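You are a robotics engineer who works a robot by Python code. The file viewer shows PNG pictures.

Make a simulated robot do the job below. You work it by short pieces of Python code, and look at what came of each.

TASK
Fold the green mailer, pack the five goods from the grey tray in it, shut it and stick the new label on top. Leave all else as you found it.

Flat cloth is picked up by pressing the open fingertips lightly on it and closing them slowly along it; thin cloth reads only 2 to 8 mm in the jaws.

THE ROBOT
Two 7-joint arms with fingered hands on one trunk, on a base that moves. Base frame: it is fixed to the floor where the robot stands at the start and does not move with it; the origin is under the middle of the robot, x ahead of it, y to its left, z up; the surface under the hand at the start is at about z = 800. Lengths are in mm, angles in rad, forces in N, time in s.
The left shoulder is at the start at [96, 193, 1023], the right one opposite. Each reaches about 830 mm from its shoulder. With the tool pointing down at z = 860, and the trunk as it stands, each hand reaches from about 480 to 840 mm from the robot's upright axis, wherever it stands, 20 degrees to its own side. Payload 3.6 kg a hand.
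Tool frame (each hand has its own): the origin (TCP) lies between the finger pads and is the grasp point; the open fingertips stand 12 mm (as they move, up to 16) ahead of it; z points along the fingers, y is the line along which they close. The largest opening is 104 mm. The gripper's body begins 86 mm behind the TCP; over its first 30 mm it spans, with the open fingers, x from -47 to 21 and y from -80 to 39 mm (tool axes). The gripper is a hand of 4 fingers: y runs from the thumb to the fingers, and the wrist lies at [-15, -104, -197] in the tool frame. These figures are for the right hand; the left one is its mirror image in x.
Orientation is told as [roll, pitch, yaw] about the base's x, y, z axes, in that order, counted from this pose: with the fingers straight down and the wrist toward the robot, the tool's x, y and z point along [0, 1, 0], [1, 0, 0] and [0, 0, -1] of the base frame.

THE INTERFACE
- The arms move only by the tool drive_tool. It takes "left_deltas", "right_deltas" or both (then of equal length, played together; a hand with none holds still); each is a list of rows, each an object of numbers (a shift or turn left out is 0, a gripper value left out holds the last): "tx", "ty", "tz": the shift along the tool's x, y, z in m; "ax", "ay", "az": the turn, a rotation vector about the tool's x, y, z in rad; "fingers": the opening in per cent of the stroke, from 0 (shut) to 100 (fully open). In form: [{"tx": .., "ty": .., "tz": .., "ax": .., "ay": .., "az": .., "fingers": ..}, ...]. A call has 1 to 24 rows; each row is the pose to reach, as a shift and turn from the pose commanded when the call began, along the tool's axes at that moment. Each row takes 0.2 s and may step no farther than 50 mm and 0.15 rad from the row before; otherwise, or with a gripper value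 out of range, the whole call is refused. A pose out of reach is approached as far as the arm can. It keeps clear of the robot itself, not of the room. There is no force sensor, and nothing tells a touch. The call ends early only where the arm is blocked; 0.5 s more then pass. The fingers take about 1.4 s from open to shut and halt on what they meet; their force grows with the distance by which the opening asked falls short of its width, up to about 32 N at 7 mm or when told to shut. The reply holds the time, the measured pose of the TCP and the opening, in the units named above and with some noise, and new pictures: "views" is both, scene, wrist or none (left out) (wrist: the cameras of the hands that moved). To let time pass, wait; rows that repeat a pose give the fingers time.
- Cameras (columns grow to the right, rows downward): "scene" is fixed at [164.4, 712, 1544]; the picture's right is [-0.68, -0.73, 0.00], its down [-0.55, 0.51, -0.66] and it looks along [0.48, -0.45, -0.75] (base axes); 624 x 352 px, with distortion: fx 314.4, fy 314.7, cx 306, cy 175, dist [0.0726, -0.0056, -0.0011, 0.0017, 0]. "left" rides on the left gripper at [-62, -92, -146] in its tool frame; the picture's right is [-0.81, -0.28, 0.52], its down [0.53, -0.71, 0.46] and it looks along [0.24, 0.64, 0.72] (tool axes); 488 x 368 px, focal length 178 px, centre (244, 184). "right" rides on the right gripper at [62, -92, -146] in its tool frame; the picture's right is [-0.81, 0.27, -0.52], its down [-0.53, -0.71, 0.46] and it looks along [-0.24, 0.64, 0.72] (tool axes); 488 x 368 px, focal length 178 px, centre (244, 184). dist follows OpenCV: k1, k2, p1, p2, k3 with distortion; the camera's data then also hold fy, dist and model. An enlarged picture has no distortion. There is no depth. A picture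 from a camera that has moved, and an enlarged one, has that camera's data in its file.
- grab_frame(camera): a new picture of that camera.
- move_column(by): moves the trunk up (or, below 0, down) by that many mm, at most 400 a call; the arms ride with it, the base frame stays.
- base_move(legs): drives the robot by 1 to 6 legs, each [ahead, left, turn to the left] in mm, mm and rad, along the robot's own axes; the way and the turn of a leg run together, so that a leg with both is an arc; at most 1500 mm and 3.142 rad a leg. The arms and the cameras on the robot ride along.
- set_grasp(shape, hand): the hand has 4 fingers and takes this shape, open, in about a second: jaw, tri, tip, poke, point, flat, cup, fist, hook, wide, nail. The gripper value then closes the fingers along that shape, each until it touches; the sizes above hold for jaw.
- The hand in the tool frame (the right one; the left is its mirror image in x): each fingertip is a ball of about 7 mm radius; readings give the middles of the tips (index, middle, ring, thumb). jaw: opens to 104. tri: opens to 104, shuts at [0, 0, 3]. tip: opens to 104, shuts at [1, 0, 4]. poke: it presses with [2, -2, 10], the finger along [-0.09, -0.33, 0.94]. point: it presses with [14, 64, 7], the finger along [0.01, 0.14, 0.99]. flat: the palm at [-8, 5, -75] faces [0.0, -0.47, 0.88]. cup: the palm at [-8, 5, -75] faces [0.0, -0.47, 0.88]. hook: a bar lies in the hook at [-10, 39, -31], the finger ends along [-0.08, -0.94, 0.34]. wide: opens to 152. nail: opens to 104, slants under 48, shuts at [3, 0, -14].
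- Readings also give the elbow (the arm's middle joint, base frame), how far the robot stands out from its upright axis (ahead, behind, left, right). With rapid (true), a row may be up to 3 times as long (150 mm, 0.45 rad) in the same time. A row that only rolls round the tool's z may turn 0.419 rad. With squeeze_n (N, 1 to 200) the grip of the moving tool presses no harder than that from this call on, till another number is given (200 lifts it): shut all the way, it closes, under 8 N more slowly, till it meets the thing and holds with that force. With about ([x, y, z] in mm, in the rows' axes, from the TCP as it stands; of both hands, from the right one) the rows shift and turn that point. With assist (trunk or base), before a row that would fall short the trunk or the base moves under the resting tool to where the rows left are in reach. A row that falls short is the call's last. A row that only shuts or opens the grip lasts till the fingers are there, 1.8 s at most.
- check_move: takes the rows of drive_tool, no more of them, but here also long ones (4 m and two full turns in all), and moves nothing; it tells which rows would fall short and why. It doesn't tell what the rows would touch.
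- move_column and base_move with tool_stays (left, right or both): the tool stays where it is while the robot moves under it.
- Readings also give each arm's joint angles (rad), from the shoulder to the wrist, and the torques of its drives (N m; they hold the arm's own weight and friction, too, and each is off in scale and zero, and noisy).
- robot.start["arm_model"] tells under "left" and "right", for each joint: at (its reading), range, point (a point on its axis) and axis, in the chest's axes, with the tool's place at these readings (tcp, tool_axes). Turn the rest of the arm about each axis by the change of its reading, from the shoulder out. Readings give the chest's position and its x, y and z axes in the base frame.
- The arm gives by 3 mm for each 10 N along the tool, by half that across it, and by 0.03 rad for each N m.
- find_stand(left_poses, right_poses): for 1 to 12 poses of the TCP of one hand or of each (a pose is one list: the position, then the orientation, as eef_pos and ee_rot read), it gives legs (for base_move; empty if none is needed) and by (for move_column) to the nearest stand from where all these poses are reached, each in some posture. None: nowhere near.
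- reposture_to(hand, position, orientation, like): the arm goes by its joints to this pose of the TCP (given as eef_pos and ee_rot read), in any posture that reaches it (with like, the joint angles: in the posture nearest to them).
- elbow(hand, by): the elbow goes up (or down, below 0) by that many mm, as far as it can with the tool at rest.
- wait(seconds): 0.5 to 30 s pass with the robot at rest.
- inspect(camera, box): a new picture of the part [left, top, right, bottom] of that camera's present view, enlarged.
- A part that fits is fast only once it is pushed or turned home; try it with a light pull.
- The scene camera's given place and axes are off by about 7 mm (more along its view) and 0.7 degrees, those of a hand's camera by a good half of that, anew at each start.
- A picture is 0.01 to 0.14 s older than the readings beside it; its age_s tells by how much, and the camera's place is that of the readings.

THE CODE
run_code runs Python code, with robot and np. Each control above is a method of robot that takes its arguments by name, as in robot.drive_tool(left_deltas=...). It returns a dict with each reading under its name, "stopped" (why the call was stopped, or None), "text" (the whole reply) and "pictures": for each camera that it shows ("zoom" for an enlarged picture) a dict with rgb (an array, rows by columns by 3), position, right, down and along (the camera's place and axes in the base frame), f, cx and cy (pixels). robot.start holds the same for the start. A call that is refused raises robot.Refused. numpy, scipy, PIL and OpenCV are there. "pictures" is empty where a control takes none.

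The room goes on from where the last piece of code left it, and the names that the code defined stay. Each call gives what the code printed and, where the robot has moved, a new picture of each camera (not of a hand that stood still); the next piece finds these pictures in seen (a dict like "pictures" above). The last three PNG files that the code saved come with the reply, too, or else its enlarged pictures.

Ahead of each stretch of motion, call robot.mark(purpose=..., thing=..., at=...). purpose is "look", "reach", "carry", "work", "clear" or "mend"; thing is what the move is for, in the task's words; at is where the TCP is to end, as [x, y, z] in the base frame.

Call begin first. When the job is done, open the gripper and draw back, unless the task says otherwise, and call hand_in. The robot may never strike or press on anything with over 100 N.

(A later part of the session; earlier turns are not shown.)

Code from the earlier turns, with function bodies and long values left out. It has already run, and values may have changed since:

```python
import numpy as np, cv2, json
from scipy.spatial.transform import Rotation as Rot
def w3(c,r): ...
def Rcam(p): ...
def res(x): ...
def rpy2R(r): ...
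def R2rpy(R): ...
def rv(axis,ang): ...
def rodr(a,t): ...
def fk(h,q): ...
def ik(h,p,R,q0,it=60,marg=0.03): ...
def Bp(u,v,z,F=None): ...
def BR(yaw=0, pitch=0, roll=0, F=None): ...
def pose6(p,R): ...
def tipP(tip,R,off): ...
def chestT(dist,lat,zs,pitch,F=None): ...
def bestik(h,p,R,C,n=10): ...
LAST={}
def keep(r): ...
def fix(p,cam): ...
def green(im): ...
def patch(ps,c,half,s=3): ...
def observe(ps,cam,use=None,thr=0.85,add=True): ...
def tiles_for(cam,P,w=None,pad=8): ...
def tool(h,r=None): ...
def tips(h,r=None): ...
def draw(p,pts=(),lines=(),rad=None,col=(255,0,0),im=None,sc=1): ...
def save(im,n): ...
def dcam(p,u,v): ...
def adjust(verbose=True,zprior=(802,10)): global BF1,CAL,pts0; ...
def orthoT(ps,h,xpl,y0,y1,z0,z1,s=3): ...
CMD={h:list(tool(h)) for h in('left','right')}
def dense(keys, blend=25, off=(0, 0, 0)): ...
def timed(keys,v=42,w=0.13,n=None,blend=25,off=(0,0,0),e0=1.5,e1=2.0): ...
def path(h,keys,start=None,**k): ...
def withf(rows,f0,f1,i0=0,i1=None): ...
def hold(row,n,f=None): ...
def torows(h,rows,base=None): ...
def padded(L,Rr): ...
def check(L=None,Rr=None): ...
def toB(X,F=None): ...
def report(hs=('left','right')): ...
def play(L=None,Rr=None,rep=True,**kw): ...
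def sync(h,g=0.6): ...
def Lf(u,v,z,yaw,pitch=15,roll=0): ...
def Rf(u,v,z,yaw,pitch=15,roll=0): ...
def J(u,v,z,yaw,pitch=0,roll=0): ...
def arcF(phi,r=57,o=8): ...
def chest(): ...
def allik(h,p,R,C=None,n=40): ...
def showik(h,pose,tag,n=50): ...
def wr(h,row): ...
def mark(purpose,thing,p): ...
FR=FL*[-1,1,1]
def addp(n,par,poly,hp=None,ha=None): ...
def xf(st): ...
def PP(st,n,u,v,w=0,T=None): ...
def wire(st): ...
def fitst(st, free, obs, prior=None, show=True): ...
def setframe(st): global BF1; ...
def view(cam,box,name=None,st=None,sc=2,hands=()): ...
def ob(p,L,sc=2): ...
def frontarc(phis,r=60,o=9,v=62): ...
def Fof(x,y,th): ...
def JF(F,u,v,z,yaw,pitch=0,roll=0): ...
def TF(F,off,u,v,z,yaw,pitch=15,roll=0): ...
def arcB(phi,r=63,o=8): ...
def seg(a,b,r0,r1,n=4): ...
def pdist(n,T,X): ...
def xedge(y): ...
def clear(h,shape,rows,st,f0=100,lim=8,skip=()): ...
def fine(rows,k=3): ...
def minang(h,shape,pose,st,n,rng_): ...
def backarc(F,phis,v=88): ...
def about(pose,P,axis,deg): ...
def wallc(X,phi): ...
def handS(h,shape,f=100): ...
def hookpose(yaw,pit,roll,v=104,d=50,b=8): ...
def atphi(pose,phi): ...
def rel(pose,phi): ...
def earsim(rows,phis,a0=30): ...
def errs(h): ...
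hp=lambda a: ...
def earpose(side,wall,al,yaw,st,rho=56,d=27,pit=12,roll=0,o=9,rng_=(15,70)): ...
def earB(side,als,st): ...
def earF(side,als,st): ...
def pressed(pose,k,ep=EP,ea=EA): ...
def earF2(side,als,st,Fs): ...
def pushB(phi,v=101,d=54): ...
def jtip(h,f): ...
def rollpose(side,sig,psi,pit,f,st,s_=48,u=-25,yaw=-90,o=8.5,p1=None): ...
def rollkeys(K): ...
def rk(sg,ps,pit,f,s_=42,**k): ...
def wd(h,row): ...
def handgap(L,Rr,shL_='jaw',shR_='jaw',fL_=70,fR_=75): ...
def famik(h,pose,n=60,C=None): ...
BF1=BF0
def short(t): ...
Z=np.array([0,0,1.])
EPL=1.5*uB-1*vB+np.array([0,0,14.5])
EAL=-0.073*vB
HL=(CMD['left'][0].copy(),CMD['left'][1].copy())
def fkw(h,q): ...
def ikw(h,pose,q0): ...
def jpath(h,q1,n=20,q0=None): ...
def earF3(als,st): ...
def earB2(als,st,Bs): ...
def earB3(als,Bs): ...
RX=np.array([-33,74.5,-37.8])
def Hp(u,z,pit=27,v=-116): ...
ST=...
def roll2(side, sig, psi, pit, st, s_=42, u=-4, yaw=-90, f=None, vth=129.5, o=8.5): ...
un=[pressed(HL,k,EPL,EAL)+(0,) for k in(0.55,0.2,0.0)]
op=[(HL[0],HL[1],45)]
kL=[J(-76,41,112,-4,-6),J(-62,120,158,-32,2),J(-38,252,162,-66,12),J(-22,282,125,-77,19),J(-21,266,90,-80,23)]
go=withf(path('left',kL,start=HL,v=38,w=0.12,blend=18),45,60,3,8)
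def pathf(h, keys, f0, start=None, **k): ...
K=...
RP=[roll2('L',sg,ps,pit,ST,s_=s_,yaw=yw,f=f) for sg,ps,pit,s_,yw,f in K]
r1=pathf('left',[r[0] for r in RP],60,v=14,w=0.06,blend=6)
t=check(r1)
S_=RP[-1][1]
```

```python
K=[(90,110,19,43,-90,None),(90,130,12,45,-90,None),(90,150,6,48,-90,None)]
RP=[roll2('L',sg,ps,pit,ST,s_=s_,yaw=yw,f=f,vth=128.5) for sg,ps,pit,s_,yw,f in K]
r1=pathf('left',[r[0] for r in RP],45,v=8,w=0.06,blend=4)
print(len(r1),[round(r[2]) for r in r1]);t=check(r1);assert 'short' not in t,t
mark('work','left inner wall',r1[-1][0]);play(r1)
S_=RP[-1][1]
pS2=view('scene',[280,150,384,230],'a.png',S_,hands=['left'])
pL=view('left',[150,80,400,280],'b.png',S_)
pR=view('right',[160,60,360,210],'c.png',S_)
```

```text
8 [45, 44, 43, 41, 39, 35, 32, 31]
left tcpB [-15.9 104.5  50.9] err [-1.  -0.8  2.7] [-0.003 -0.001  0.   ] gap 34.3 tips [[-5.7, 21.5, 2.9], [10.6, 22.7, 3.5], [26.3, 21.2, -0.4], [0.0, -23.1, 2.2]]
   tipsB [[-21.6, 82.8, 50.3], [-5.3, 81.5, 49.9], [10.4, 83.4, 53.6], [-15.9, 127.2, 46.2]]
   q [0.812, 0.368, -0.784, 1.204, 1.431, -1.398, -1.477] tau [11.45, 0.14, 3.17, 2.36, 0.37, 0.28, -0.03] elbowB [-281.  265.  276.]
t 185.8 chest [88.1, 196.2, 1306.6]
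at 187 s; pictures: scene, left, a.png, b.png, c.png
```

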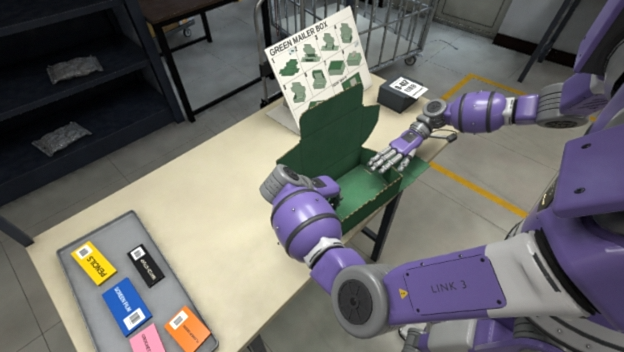

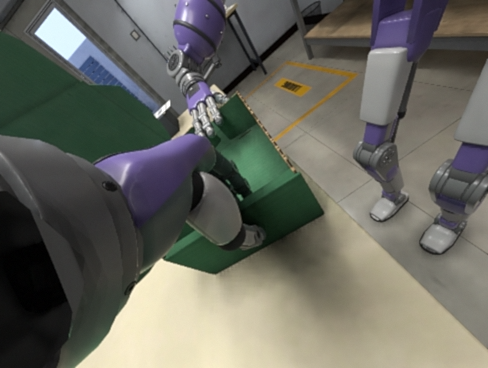

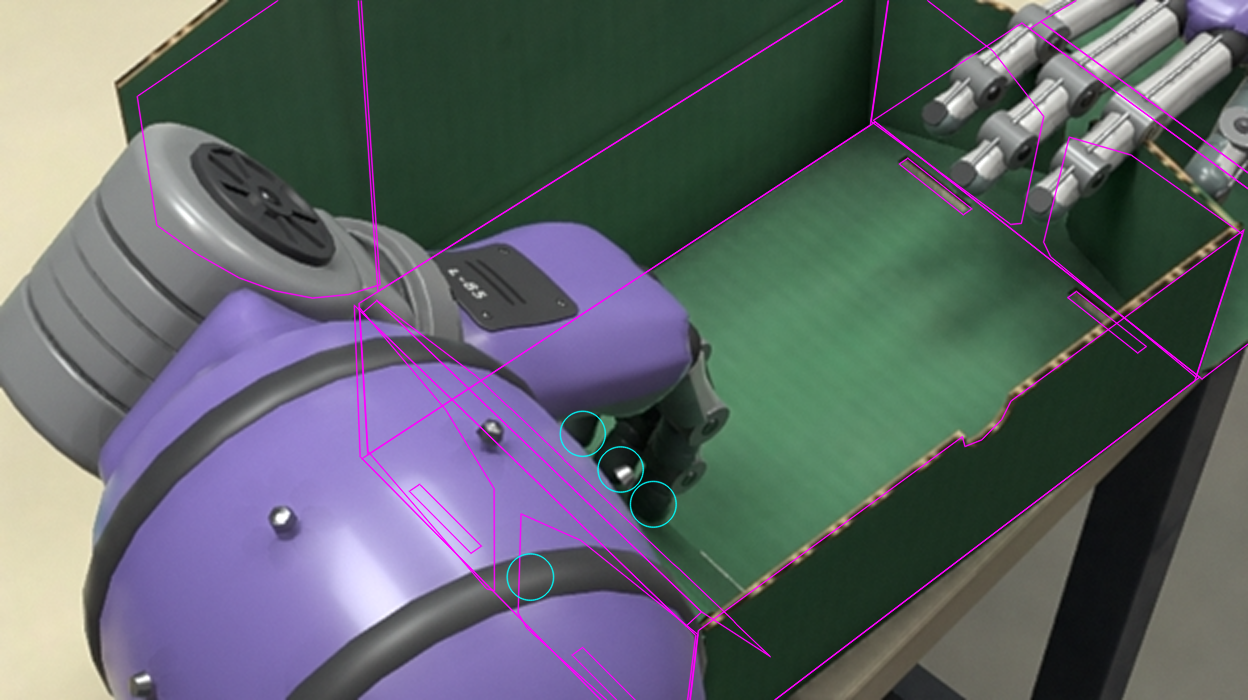

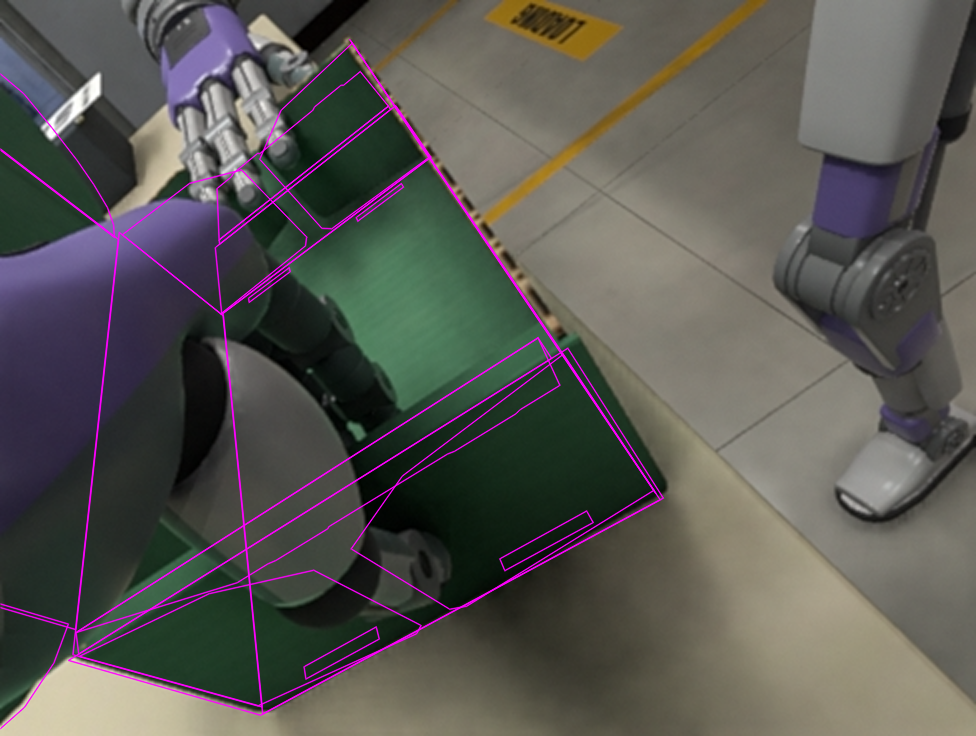

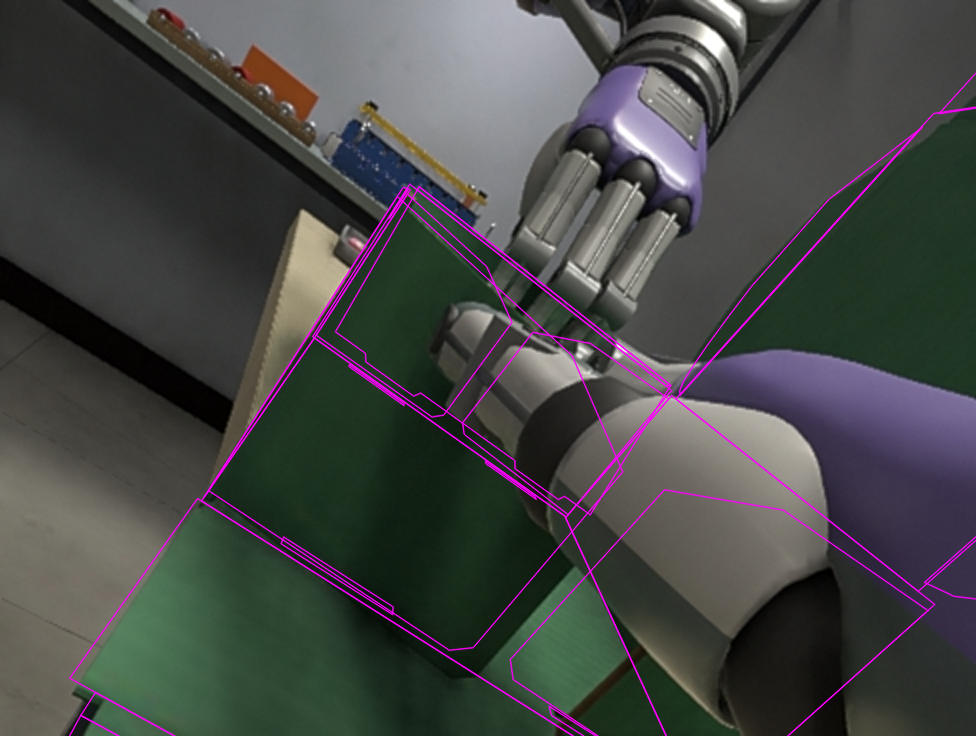

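```python
K=[(90,165,2,50,-90,None),(90,176,0,53,-90,None)]
RP=[roll2('L',sg,ps,pit,ST,s_=s_,yaw=yw,f=f,vth=128.5) for sg,ps,pit,s_,yw,f in K]
r1=pathf('left',[r[0] for r in RP],31,v=5,w=0.06,blend=3)
pe=J(-15,115.5,33,-90,0)
r1+=[pe+(5,),pe+(0,)]
print(len(r1),[round(r[2]) for r in r1]);t=check(r1);assert 'short' not in t,t
mark('work','left inner wall',r1[-1][0]);r=play(r1);print(r['text'][-600:])
S_=dict(ST,sL=90,pL=90,iL=90)
pS2=view('scene',[280,150,384,230],'a.png',S_,hands=['left'])
pL=view('left',[150,80,400,280],'b.png',S_)
pR=view('right',[160,60,360,210],'c.png',S_)
```

```text
8 [30, 25, 21, 17, 13, 12, 5, 0]
left tcpB [-15.5 116.6  39.3] err [-0.5  1.2  6.3] [-0.004 -0.003  0.   ] gap 15.7 tips [[-5.2, 9.7, 2.3], [10.5, 11.0, 0.8], [27.9, 10.2, -0.5], [-0.3, -8.4, 0.0]]
   tipsB [[-20.7, 106.9, 37.0], [-5.0, 105.6, 38.6], [12.4, 106.4, 39.9], [-15.8, 125.0, 39.3]]
   q [0.824, 0.372, -0.826, 1.213, 1.346, -1.381, -1.436] tau [7.79, -1.26, 1.1, 0.31, -0.29, 0.83, -0.17] elbowB [-282.  268.  279.]
t 189.0 chest [87.5, 195.7, 1307.2]
ht_fingertips: [[10.5, 93.7, -22.8], [-11.2, 105.6, -20.0], [-33.4, 95.8, -22.6], [40.0, 55.9, -46.8]]
right_joint angles: [0.126, 0.681, -0.258, 1.335, -1.199, 1.082, 1.363]
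right_joint torques: [-3.87, 6.27, -4.1, -1.48, -3.04, 0.4, -0.67]
right_elbow: [224.7, -162.1, 1054.6]
left joints allow a turn about the tool's z of: [1.745, -2.269]
trunk travel left (down, up): [-525.0, 12.0]
robot x, y, heading: [93.4, 197.0, 0.25]
stands out: [517.0, 260.0, 365.0, 472.0]
chest position: [87.5, 195.7, 1307.2]
chest axes: [[0.955, 0.2451, -0.1673], [-0.2486, 0.9686, -0.0004], [0.1619, 0.0419, 0.9859]]
at 189 s; pictures: scene, right, left, a.png, b.png, c.png
```

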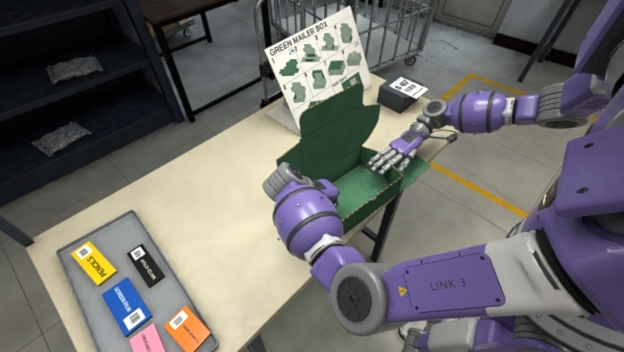

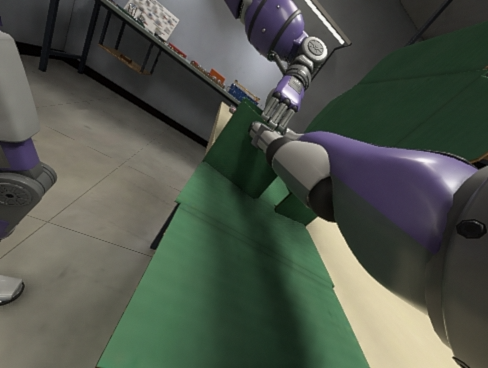

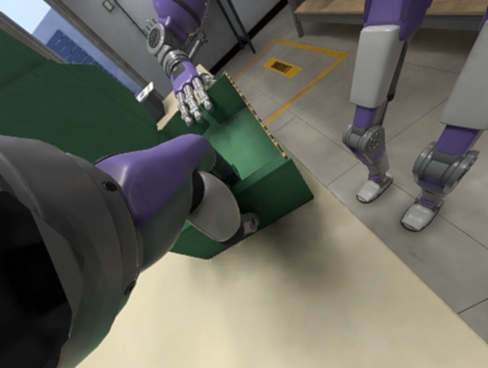

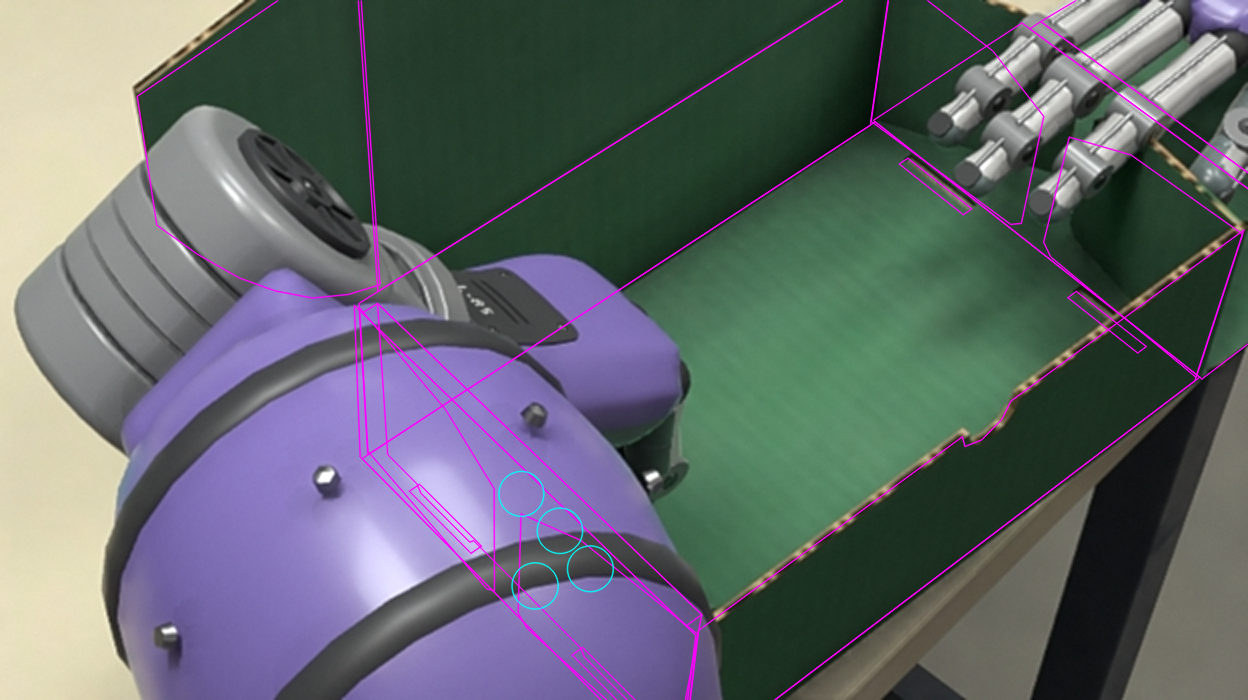

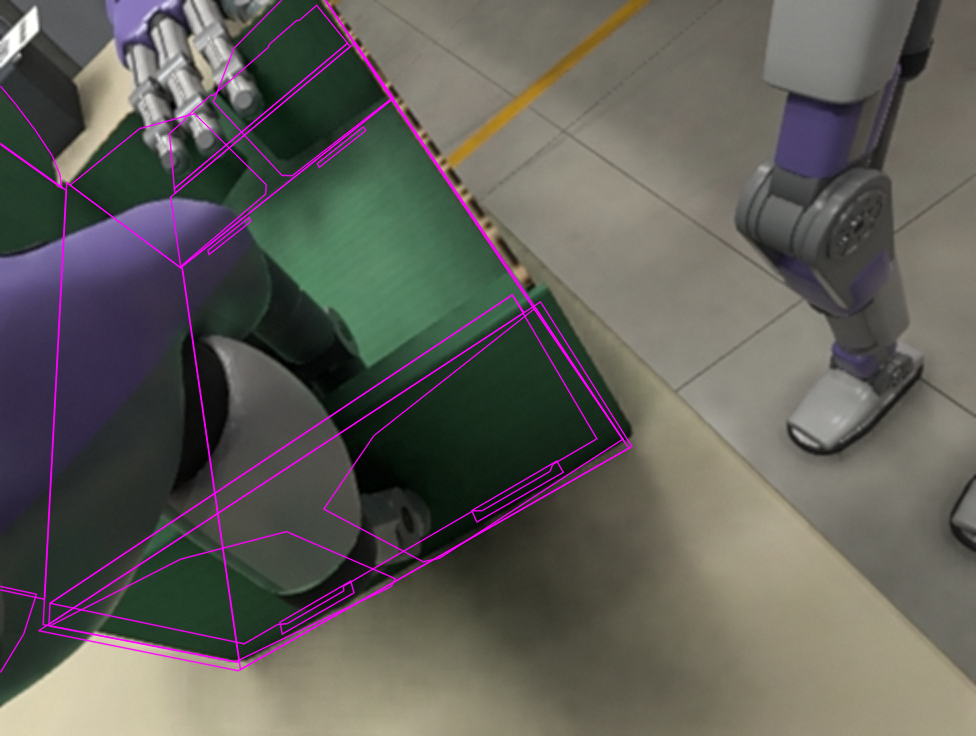

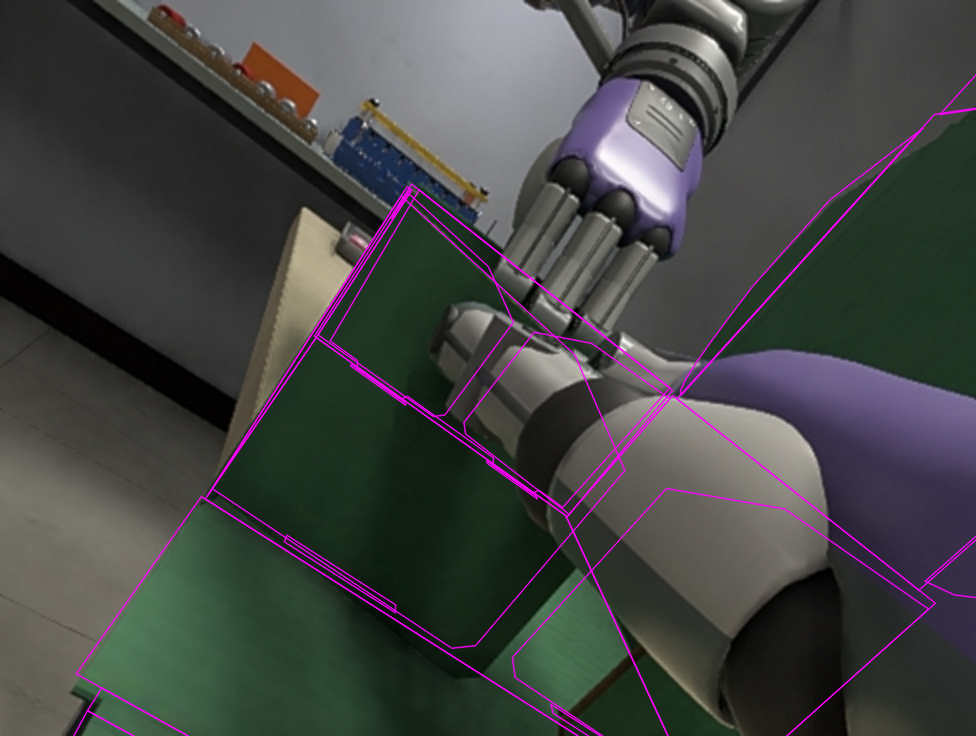

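```python
pL=view('left',[250,130,330,200],'b.png',None)
im=draw(pL,lines=wire(S_),sc=2,col=(255,0,255));save(im,'c.png')
pS2=view('scene',[300,200,370,250],'a.png',None)
```

```text
at 189 s; pictures: b.png, c.png, a.png
```

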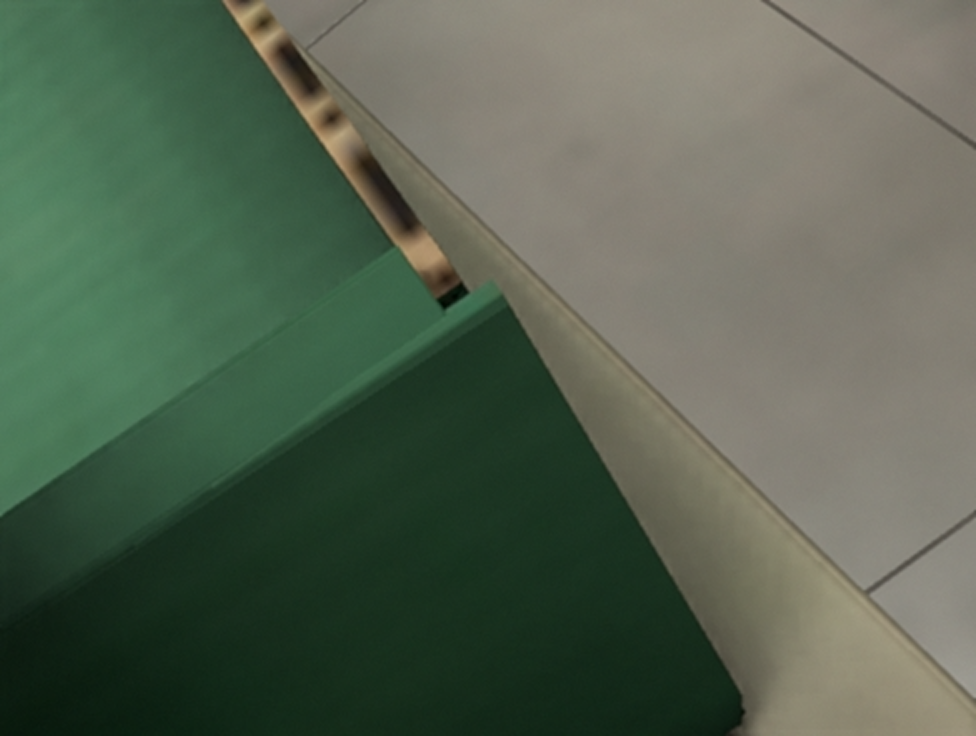

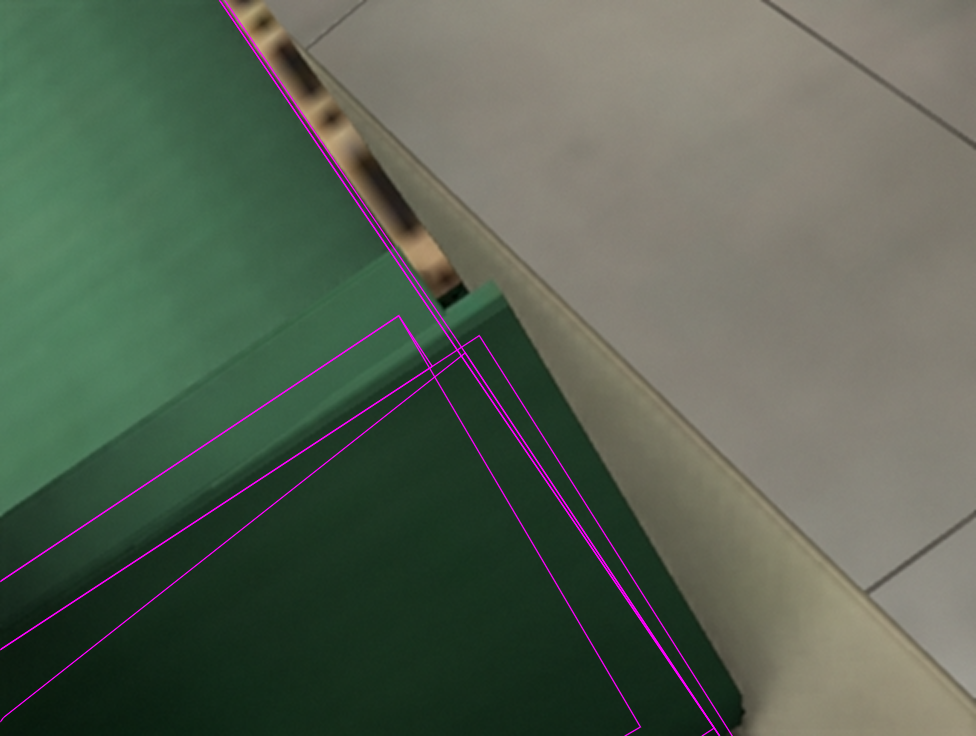

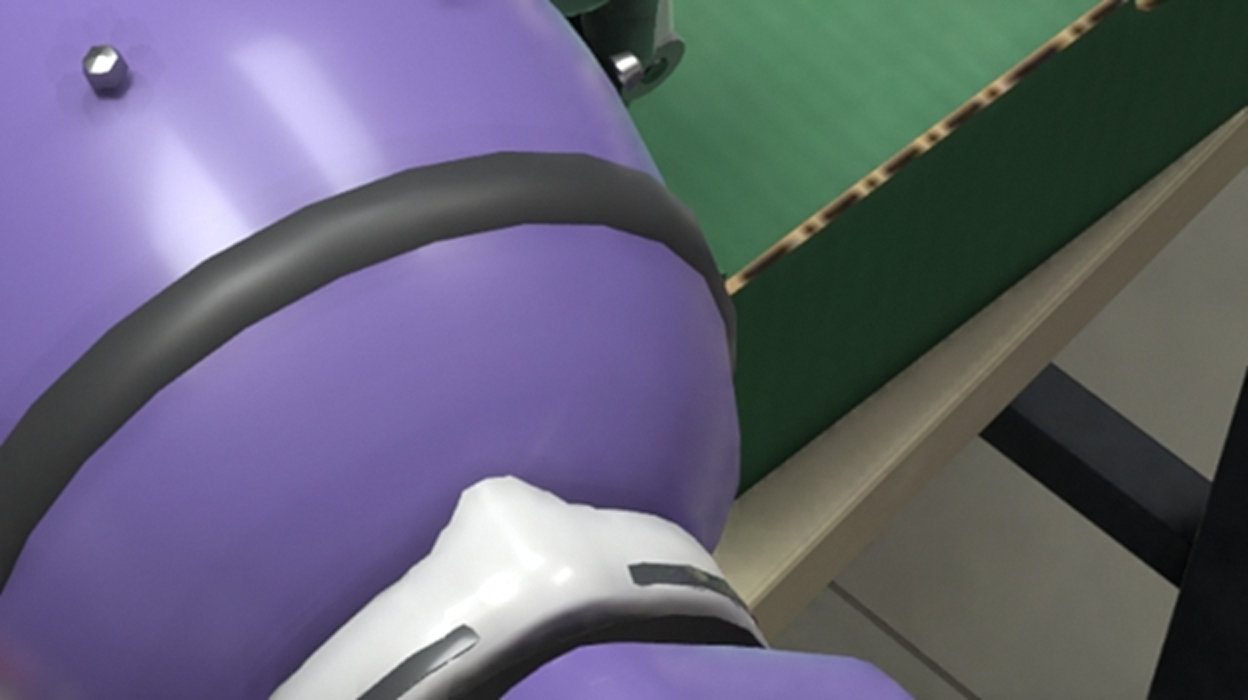

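```python
pe=J(-15,115.5,33,-90,0)
eaL=BF1[1]*0.073   # the wrist gives about this axis when the left hand presses with its heading along -v
r1=[(pe[0]-Z*d,Rot.from_rotvec(eaL*k).as_matrix()@pe[1],0) for d,k in((3,0.3),(6,0.5))]
print(toB(r1[-1][0]+r1[-1][1]@[0,100,0])-toB(r1[-1][0]))
mark('work','left inner wall, press its top down',r1[-1][0]);play(r1)
kk=[Hp(19,80,27),Hp(15,112,26,-122),Hp(0,128,22,-190)]
r2=path('right',kk,v=22,blend=10,off=RX)
t=check(None,r2);assert 'short' not in t,t
mark('clear','right ears',r2[-1][0]);play(None,r2);report(['left'])
ST.update(sL=90,pL=90,iL=90)
pR=view('right',[150,60,350,210],'c.png',None)
pS2=view('scene',[250,110,400,260],'a.png',ST)
```

```text
[ -0.        -99.9333949  -3.6491896]
left tcpB [-14.3 115.9  39.4] err [ 0.7  0.4 12.4] [-0.006 -0.006  0.006] gap 15.6 tips [[-7.6, 10.1, 2.1], [10.5, 11.0, 0.8], [27.3, 10.8, -1.1], [-1.6, -7.5, -0.9]]
   tipsB [[-21.8, 105.8, 36.9], [-3.7, 105.0, 38.3], [13.1, 105.2, 40.3], [-15.9, 123.4, 40.5]]
   q [0.827, 0.37, -0.843, 1.23, 1.309, -1.372, -1.401] tau [3.2, -1.03, -1.4, -1.26, -0.77, 0.77, -0.25] elbowB [-281.  266.  277.]
t 189.9 chest [86.3, 196.6, 1305.9]
right tcpB [ -32.5 -246.4   65.5] err [ 0.4 -1.5  0.5] [ 0.004 -0.003 -0.003] gap 0.1 tips [[11.2, 92.6, -20.9], [-11.2, 105.6, -20.0], [-33.4, 97.6, -24.2], [40.0, 55.9, -46.8]]
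   tipsB [[-43.7, -168.5, 119.8], [-21.2, -156.2, 124.0], [0.9, -165.3, 124.9], [-72.6, -212.2, 129.9]]
   q [-0.168, 0.941, -0.038, 1.635, -1.1, 1.066, 1.466] tau [6.97, 8.73, 7.94, 2.77, 0.68, 0.47, -0.01] elbowB [-273. -501.  319.]
t 192.3 chest [88.2, 195.3, 1306.9]
left tcpB [-14.  115.6  39.2] err [ 1.   0.1 12.2] [-0.004 -0.006  0.002] gap 15.6 tips [[-7.6, 10.1, 2.1], [10.5, 11.0, 0.8], [27.3, 10.8, -1.1], [-1.6, -7.5, -0.9]]
   tipsB [[-21.5, 105.6, 36.7], [-3.4, 104.7, 38.1], [13.4, 104.9, 40.1], [-15.6, 123.1, 40.3]]
   q [0.841, 0.38, -0.871, 1.236, 1.33, -1.356, -1.396] tau [4.16, -0.31, -0.39, -1.08, -0.94, 0.88, -0.32] elbowB [-279.  269.  282.]
t 192.3 chest [88.2, 195.3, 1306.9]
at 192 s; pictures: scene, right, c.png, a.png
```

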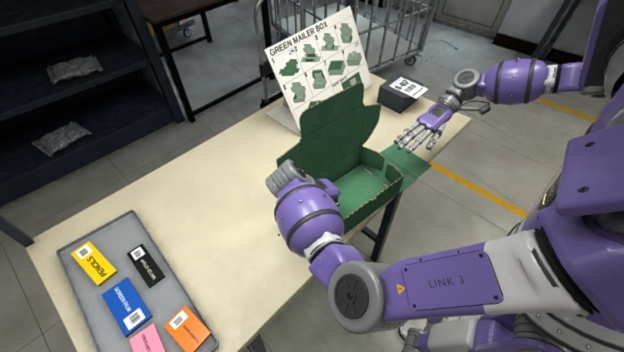

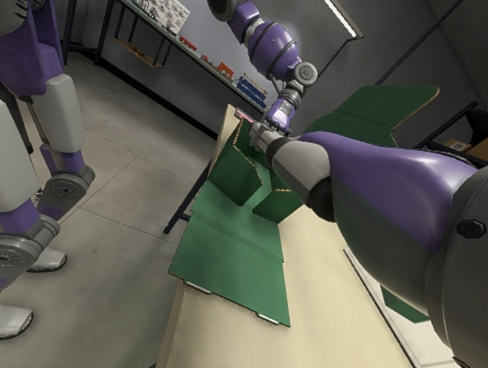

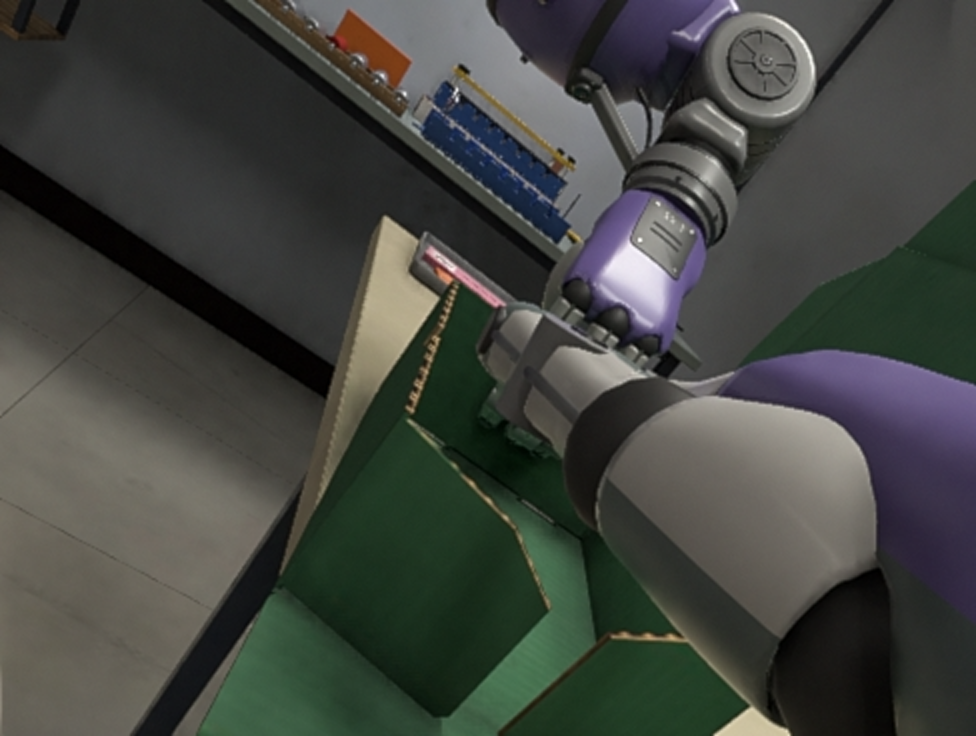

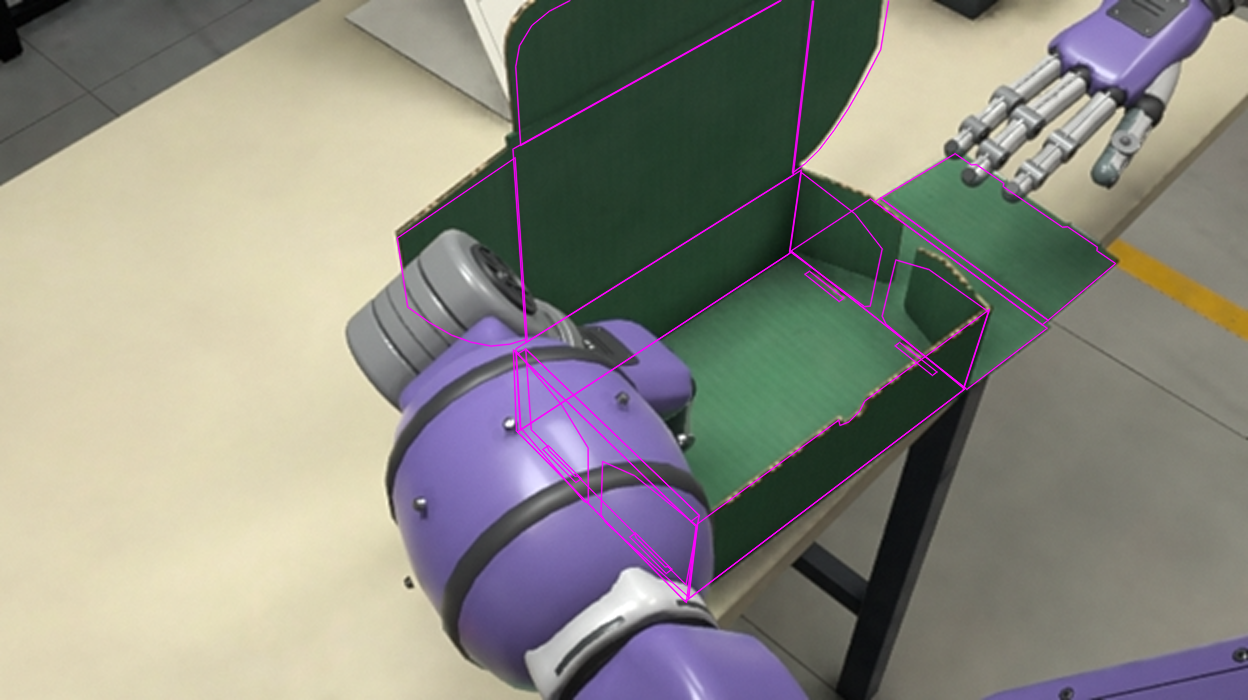

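```python
pR=view('right',[228,140,288,185],'c.png',None)
im=pR['rgb'].astype(float);im=np.clip((im/255)**0.6*255*1.2,0,255).astype(np.uint8);save(cv2.resize(im,None,fx=2,fy=2,interpolation=cv2.INTER_CUBIC),'c.png')
save(draw(pR,lines=wire(ST),sc=2,col=(255,0,255)),'b.png')
```

```text
at 192 s; pictures: c.png, b.png
```

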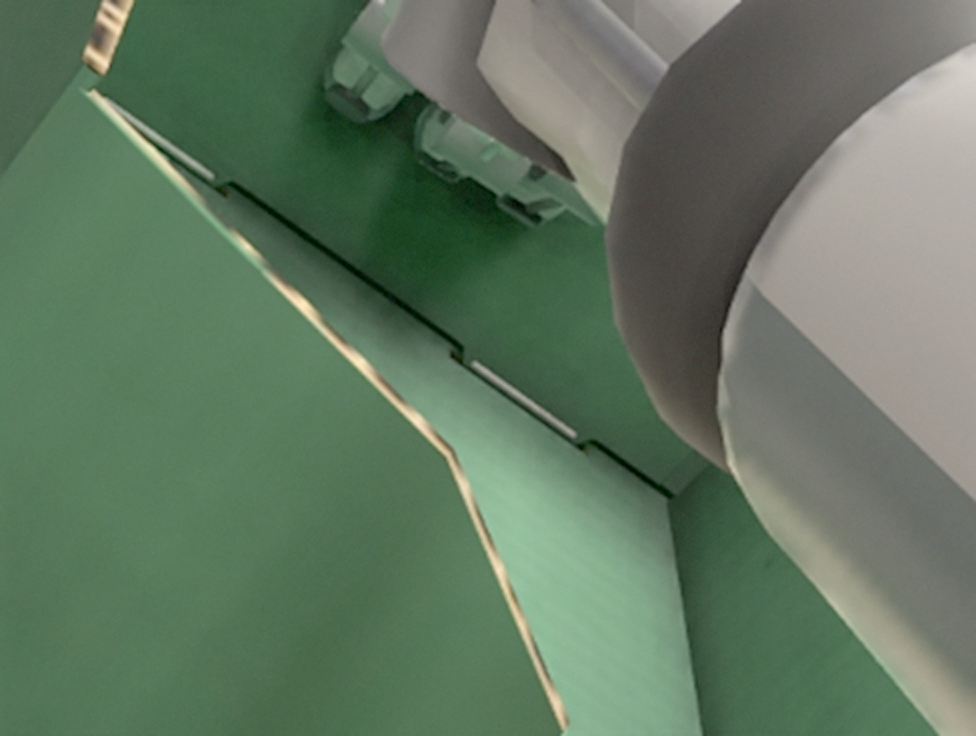

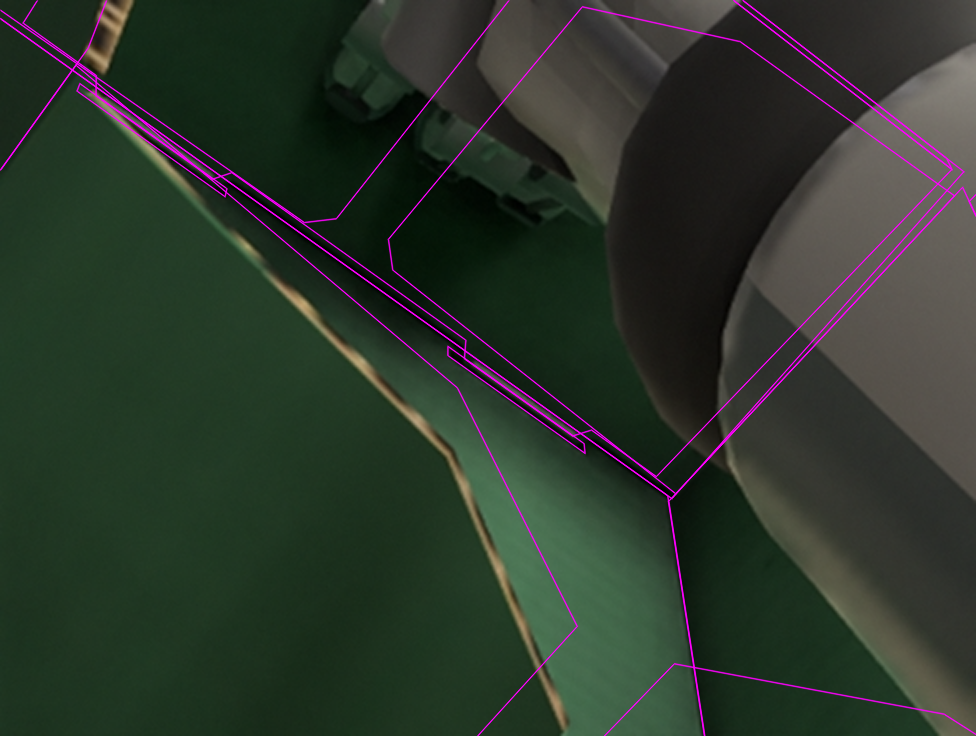

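```python
ST=fitst(ST,['eBR','eFR','B','F'],ob(pS2,[(902,229,'eBR',136.3,-189.2),(892,281,'eBR',82.5,-189.2),(920,250,'eFR',-136.3,-189.2),(905,305,'eFR',-82.5,-189.2),(988,306,'F',-154,-117.5),(397,233,'fL',272.3,178)]))
kk=[Rf(0,-172,80,90,14),Rf(0,-160,42,90,10),Rf(0,-120,38,90,10),Rf(0,-88,38,90,10)]
r1=path('right',kk,v=22,blend=10,off=FR)
print(clear('right','flat',fine(r1),ST,lim=6))
e=r1[-1];print(toB(e[0]+np.array([[11,93,-21],[-11,105.6,-20],[-33,97,-24]])@e[1].T).round())
for a in(95,100,105,110): print(a,clear('right','flat',[e],dict(ST,eBR=a,eFR=a),lim=6))
```

```text
{'eBR': 68.8, 'eFR': 72.1, 'B': 88.3, 'F': 91.3} res [2.2 2.  1.2 0.4 1.2 2. ]
middle-eFR:-3@23 middle-eBR:1.3@21 ring-eBR:-9.6@18 index-eFR:-9.5@23 thumb-eFR:5.4@24
[[ -22. -101.   38.]
 [   0.  -89.   40.]
 [  22.  -98.   42.]]
95 index-eFR:-7.4@0 middle-eFR:-5.5@0 middle-eBR:-3.2@0 ring-eBR:-4.7@0
100 index-eFR:-6.5@0 middle-eFR:-2@0 middle-eBR:-0.5@0 ring-eBR:-8.9@0
105 index-eFR:-5.7@0 middle-eFR:-3.1@0 middle-eBR:-1.1@0 ring-eBR:-4.1@0
110 index-eFR:-7.3@0 middle-eFR:1.1@0 middle-eBR:2.6@0 ring-eBR:-8.1@0
at 192 s; pictures: none, as the robot has not moved
```

```python
mark('reach','right ears',CMD['right'][0]);keep(robot.set_grasp(shape='jaw',hand='right'))
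p0=J(-15,115.5,38.5,-90,0)
piv=Bp(-15,117,0)
def prL(pose,k,F=None):
    ax=pose[1][:,0]*np.array([1,1,0])
    return (pose[0]-Z*11.5*k,Rot.from_rotvec(ax*0.036*k).as_matrix()@pose[1],0)
print(prL(p0,1)[1].round(3)-CMD['left'][1].round(3))
rows=[prL(p0,0.5),prL(p0,0.0)]+[about(p0,piv,[0,0,1],a)+(0,) for a in(-1.5,-4,-6.5,-8.5,-9)]
p1=about(p0,piv,[0,0,1],-9)
rows+=[prL(p1,0.05),prL(p1,0.5),prL(p1,1)]
t=check(rows);assert 'short' not in t,t
mark('carry','green mailer',p1[0]);play(rows)
c=about((np.array([ST['x'],ST['y'],0]),np.eye(3)),piv,[0,0,1],-8)[0]
S2=dict(ST,x=c[0],y=c[1],th=ST['th']-8)
pS2=view('scene',[250,110,420,260],'a.png',S2)
pR=view('right',None,'c.png',S2)
pL=view('left',[150,40,400,280],'b.png',S2)
```

```text
[[0. 0. 0.]
 [0. 0. 0.]
 [0. 0. 0.]]
left tcpB [-11.5 112.3  39.3] err [ 3.5 -3.5 12.3] [-0.012 -0.006  0.004] gap 10.9 tips [[-13.8, 8.7, 3.0], [10.1, 9.1, 2.2], [26.5, 9.0, -1.0], [-6.3, -8.8, 0.0]]
   tipsB [[-26.5, 105.9, 36.0], [-2.9, 101.8, 36.9], [13.3, 99.3, 40.3], [-16.4, 121.9, 39.5]]
   q [0.89, 0.335, -0.897, 1.141, 1.361, -1.431, -1.555] tau [3.24, 3.92, -1.59, -2.53, -2.0, -0.09, -0.26] elbowB [-260.  261.  287.]
t 195.7 chest [89.5, 195.4, 1306.7]
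at 196 s; pictures: scene, right, left, a.png, c.png, b.png
```

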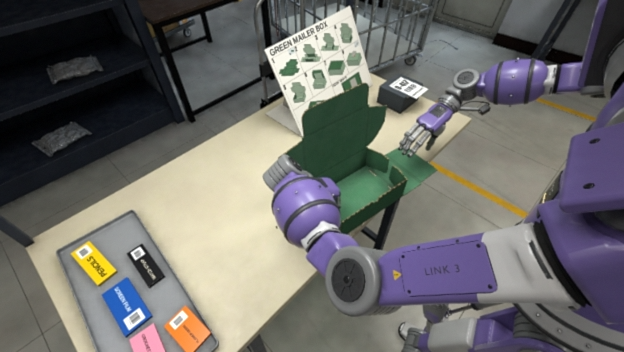

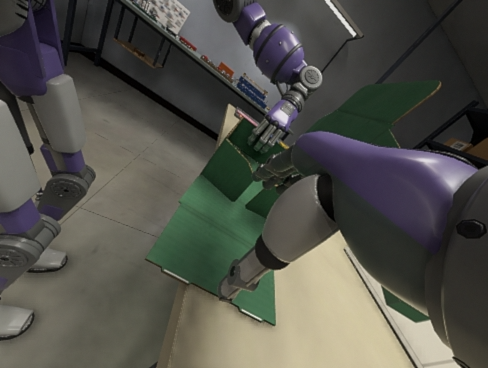

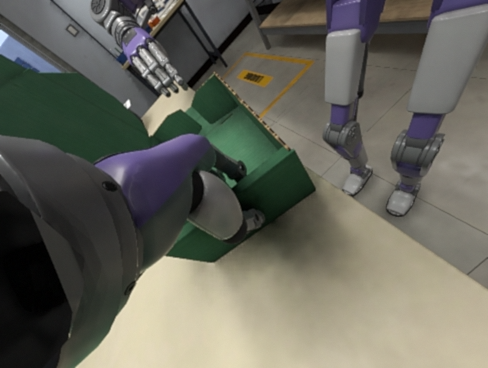

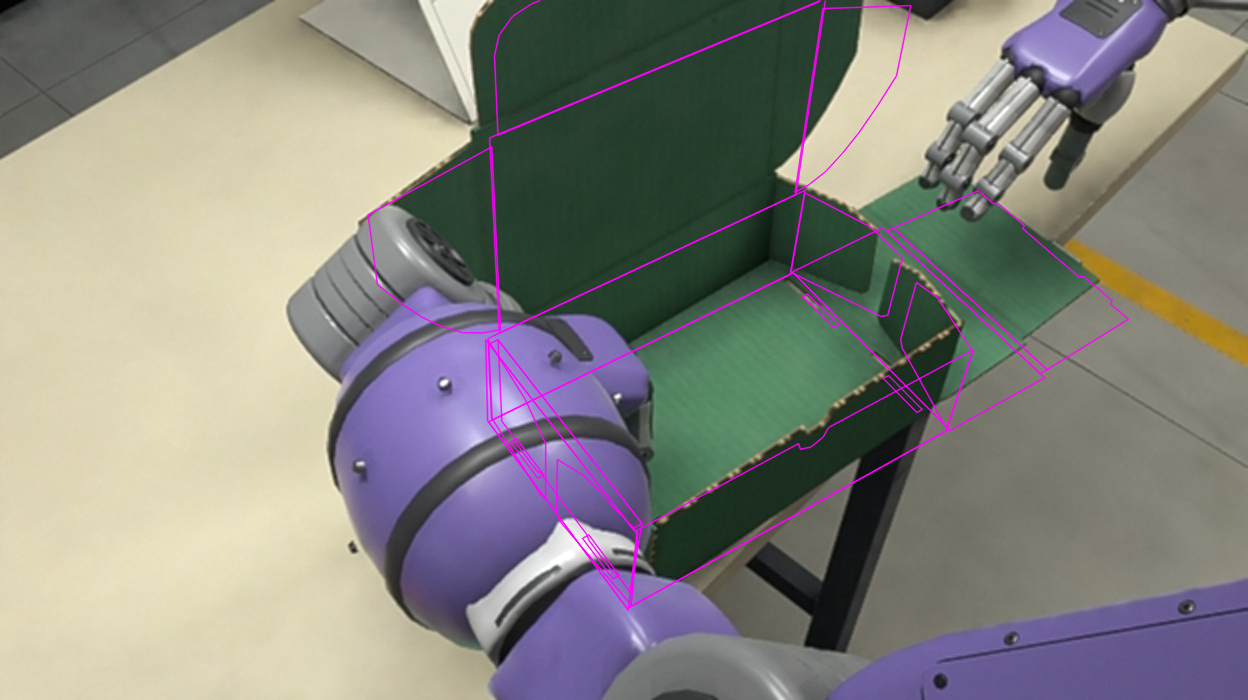

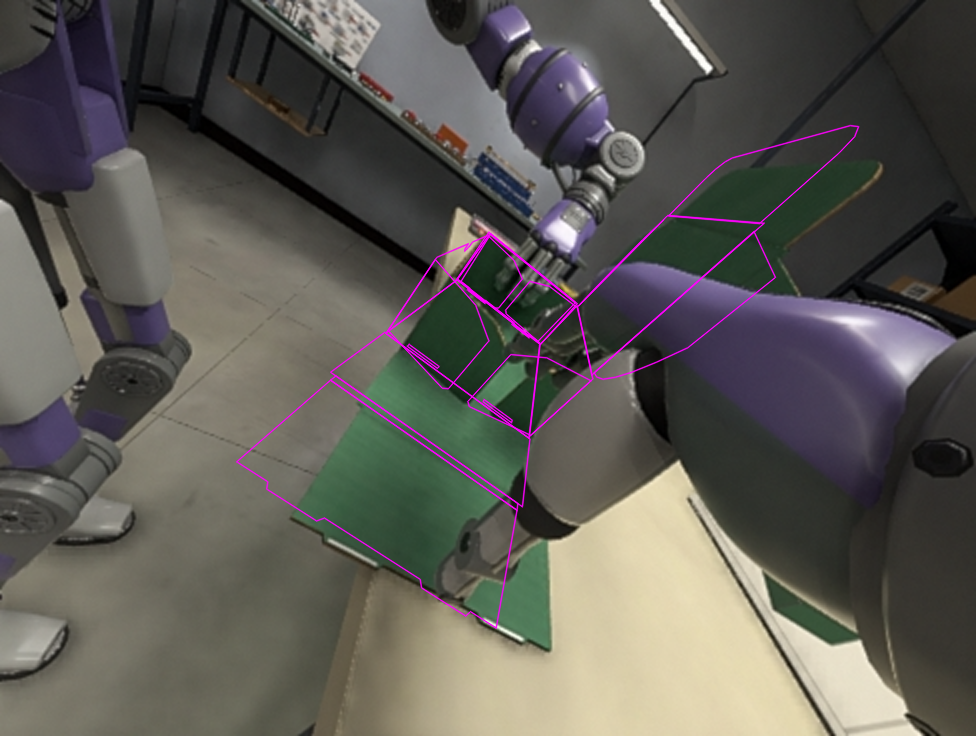

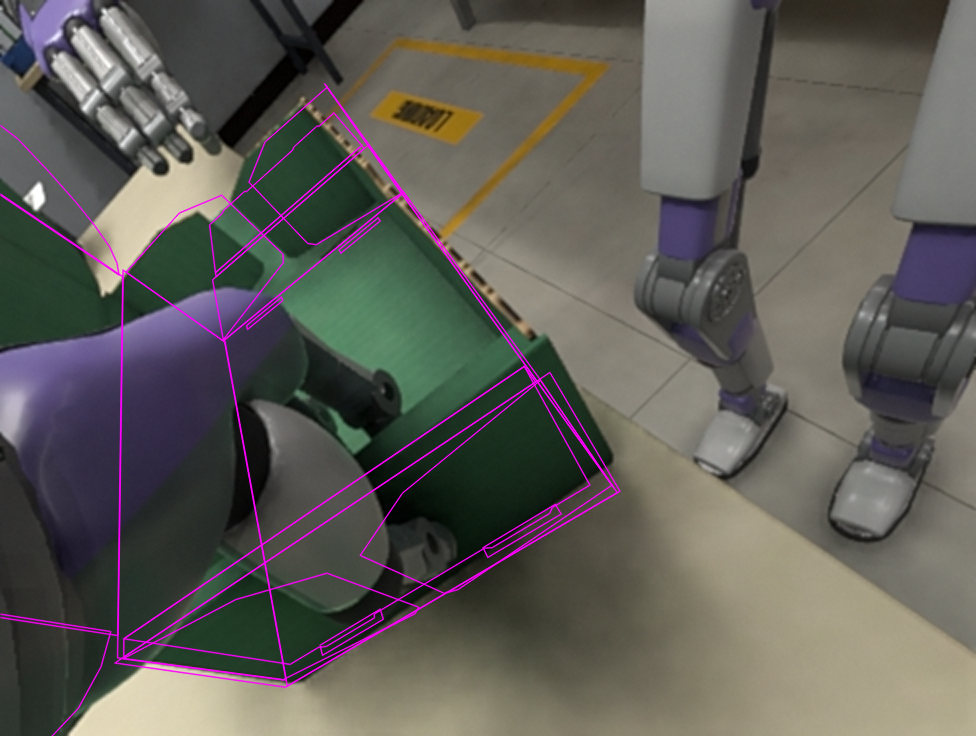

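```python
obs=ob(pS2,[(1099,280,'iR',-70.3,-281),(962,322,'F',-154,-117.5),(777,173,'B',154,-117.5),(895,261,'eFR',-136.3,-189.2),(868,291,'eBR',82.5,-189.2),(359,221,'fL',272.3,178)])+ob(pR,[(291,519,'iR',-70.3,-281),(551,651,'iR',70.3,-281)])+ob(pL,[(303,100,'F',-154,-117.5),(546,336,'sL',-77.5,199.3),(613,457,'base',-77.5,120),(200,213,'eBR',136.3,-189.2),(105,293,'B',154,-117.5)])
ST=fitst(dict(S2,th=-8),['x','y','z','th','rx','ry','B','F','sR','eFR','eBR'],obs,prior=dict(sR=3,z=2,rx=2,ry=2));setframe(ST)
for v in(-281,-250,-200,-120):
    us=np.arange(-120,60);P=np.array([Bp(u,v,0) for u in us]);print(v,us[np.argmin(abs(P[:,0]-xedge(P[:,1])))])
report()
pR=view('right',None,'c.png',ST)
```

```text
{'x': 481.0, 'y': 237.6, 'z': 802.1, 'th': -6.6, 'rx': 0.2, 'ry': -0.3, 'B': 86.2, 'F': 90.5, 'sR': 0.8, 'eFR': 74.8, 'eBR': 70.1} res [0.9 2.6 1.9 0.8 1.8 2.1 0.7 0.6 3.  0.7 1.6 3.8 2.8]
-281 -25
-250 -30
-200 -38
-120 -52
left tcpB [ -6.6 117.   39.3] err [ 3.5 -3.5 12.3] [-0.012 -0.006  0.004] gap 10.9 tips [[-13.8, 8.7, 3.0], [10.1, 9.1, 2.2], [26.5, 9.0, -1.0], [-6.3, -8.8, 0.0]]
   tipsB [[-21.2, 109.9, 36.0], [2.5, 106.9, 36.9], [18.8, 105.2, 40.3], [-11.9, 126.4, 39.5]]
   q [0.89, 0.335, -0.897, 1.141, 1.361, -1.431, -1.555] tau [3.24, 3.92, -1.59, -2.53, -2.0, -0.09, -0.26] elbowB [-262.  254.  287.]
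right tcpB [ -10.4 -242.5   64.8] err [ 0.9 -1.8 -0.2] [ 0.006 -0.002 -0.002] gap 104.1 tips [[5.4, 58.5, 3.5], [-10.9, 59.8, 4.8], [-28.2, 60.4, 0.7], [-0.7, -60.0, 2.3]]
   tipsB [[-18.3, -187.3, 83.8], [-2.1, -184.9, 83.1], [15.3, -185.2, 87.2], [-7.2, -297.0, 39.9]]
   q [-0.168, 0.939, -0.042, 1.632, -1.101, 1.066, 1.466] tau [6.64, 8.86, 8.09, 3.19, 0.6, 0.39, 0.03] elbowB [-239. -505.  319.]
t 195.7 chest [89.5, 195.4, 1306.7]
at 196 s; pictures: c.png
```

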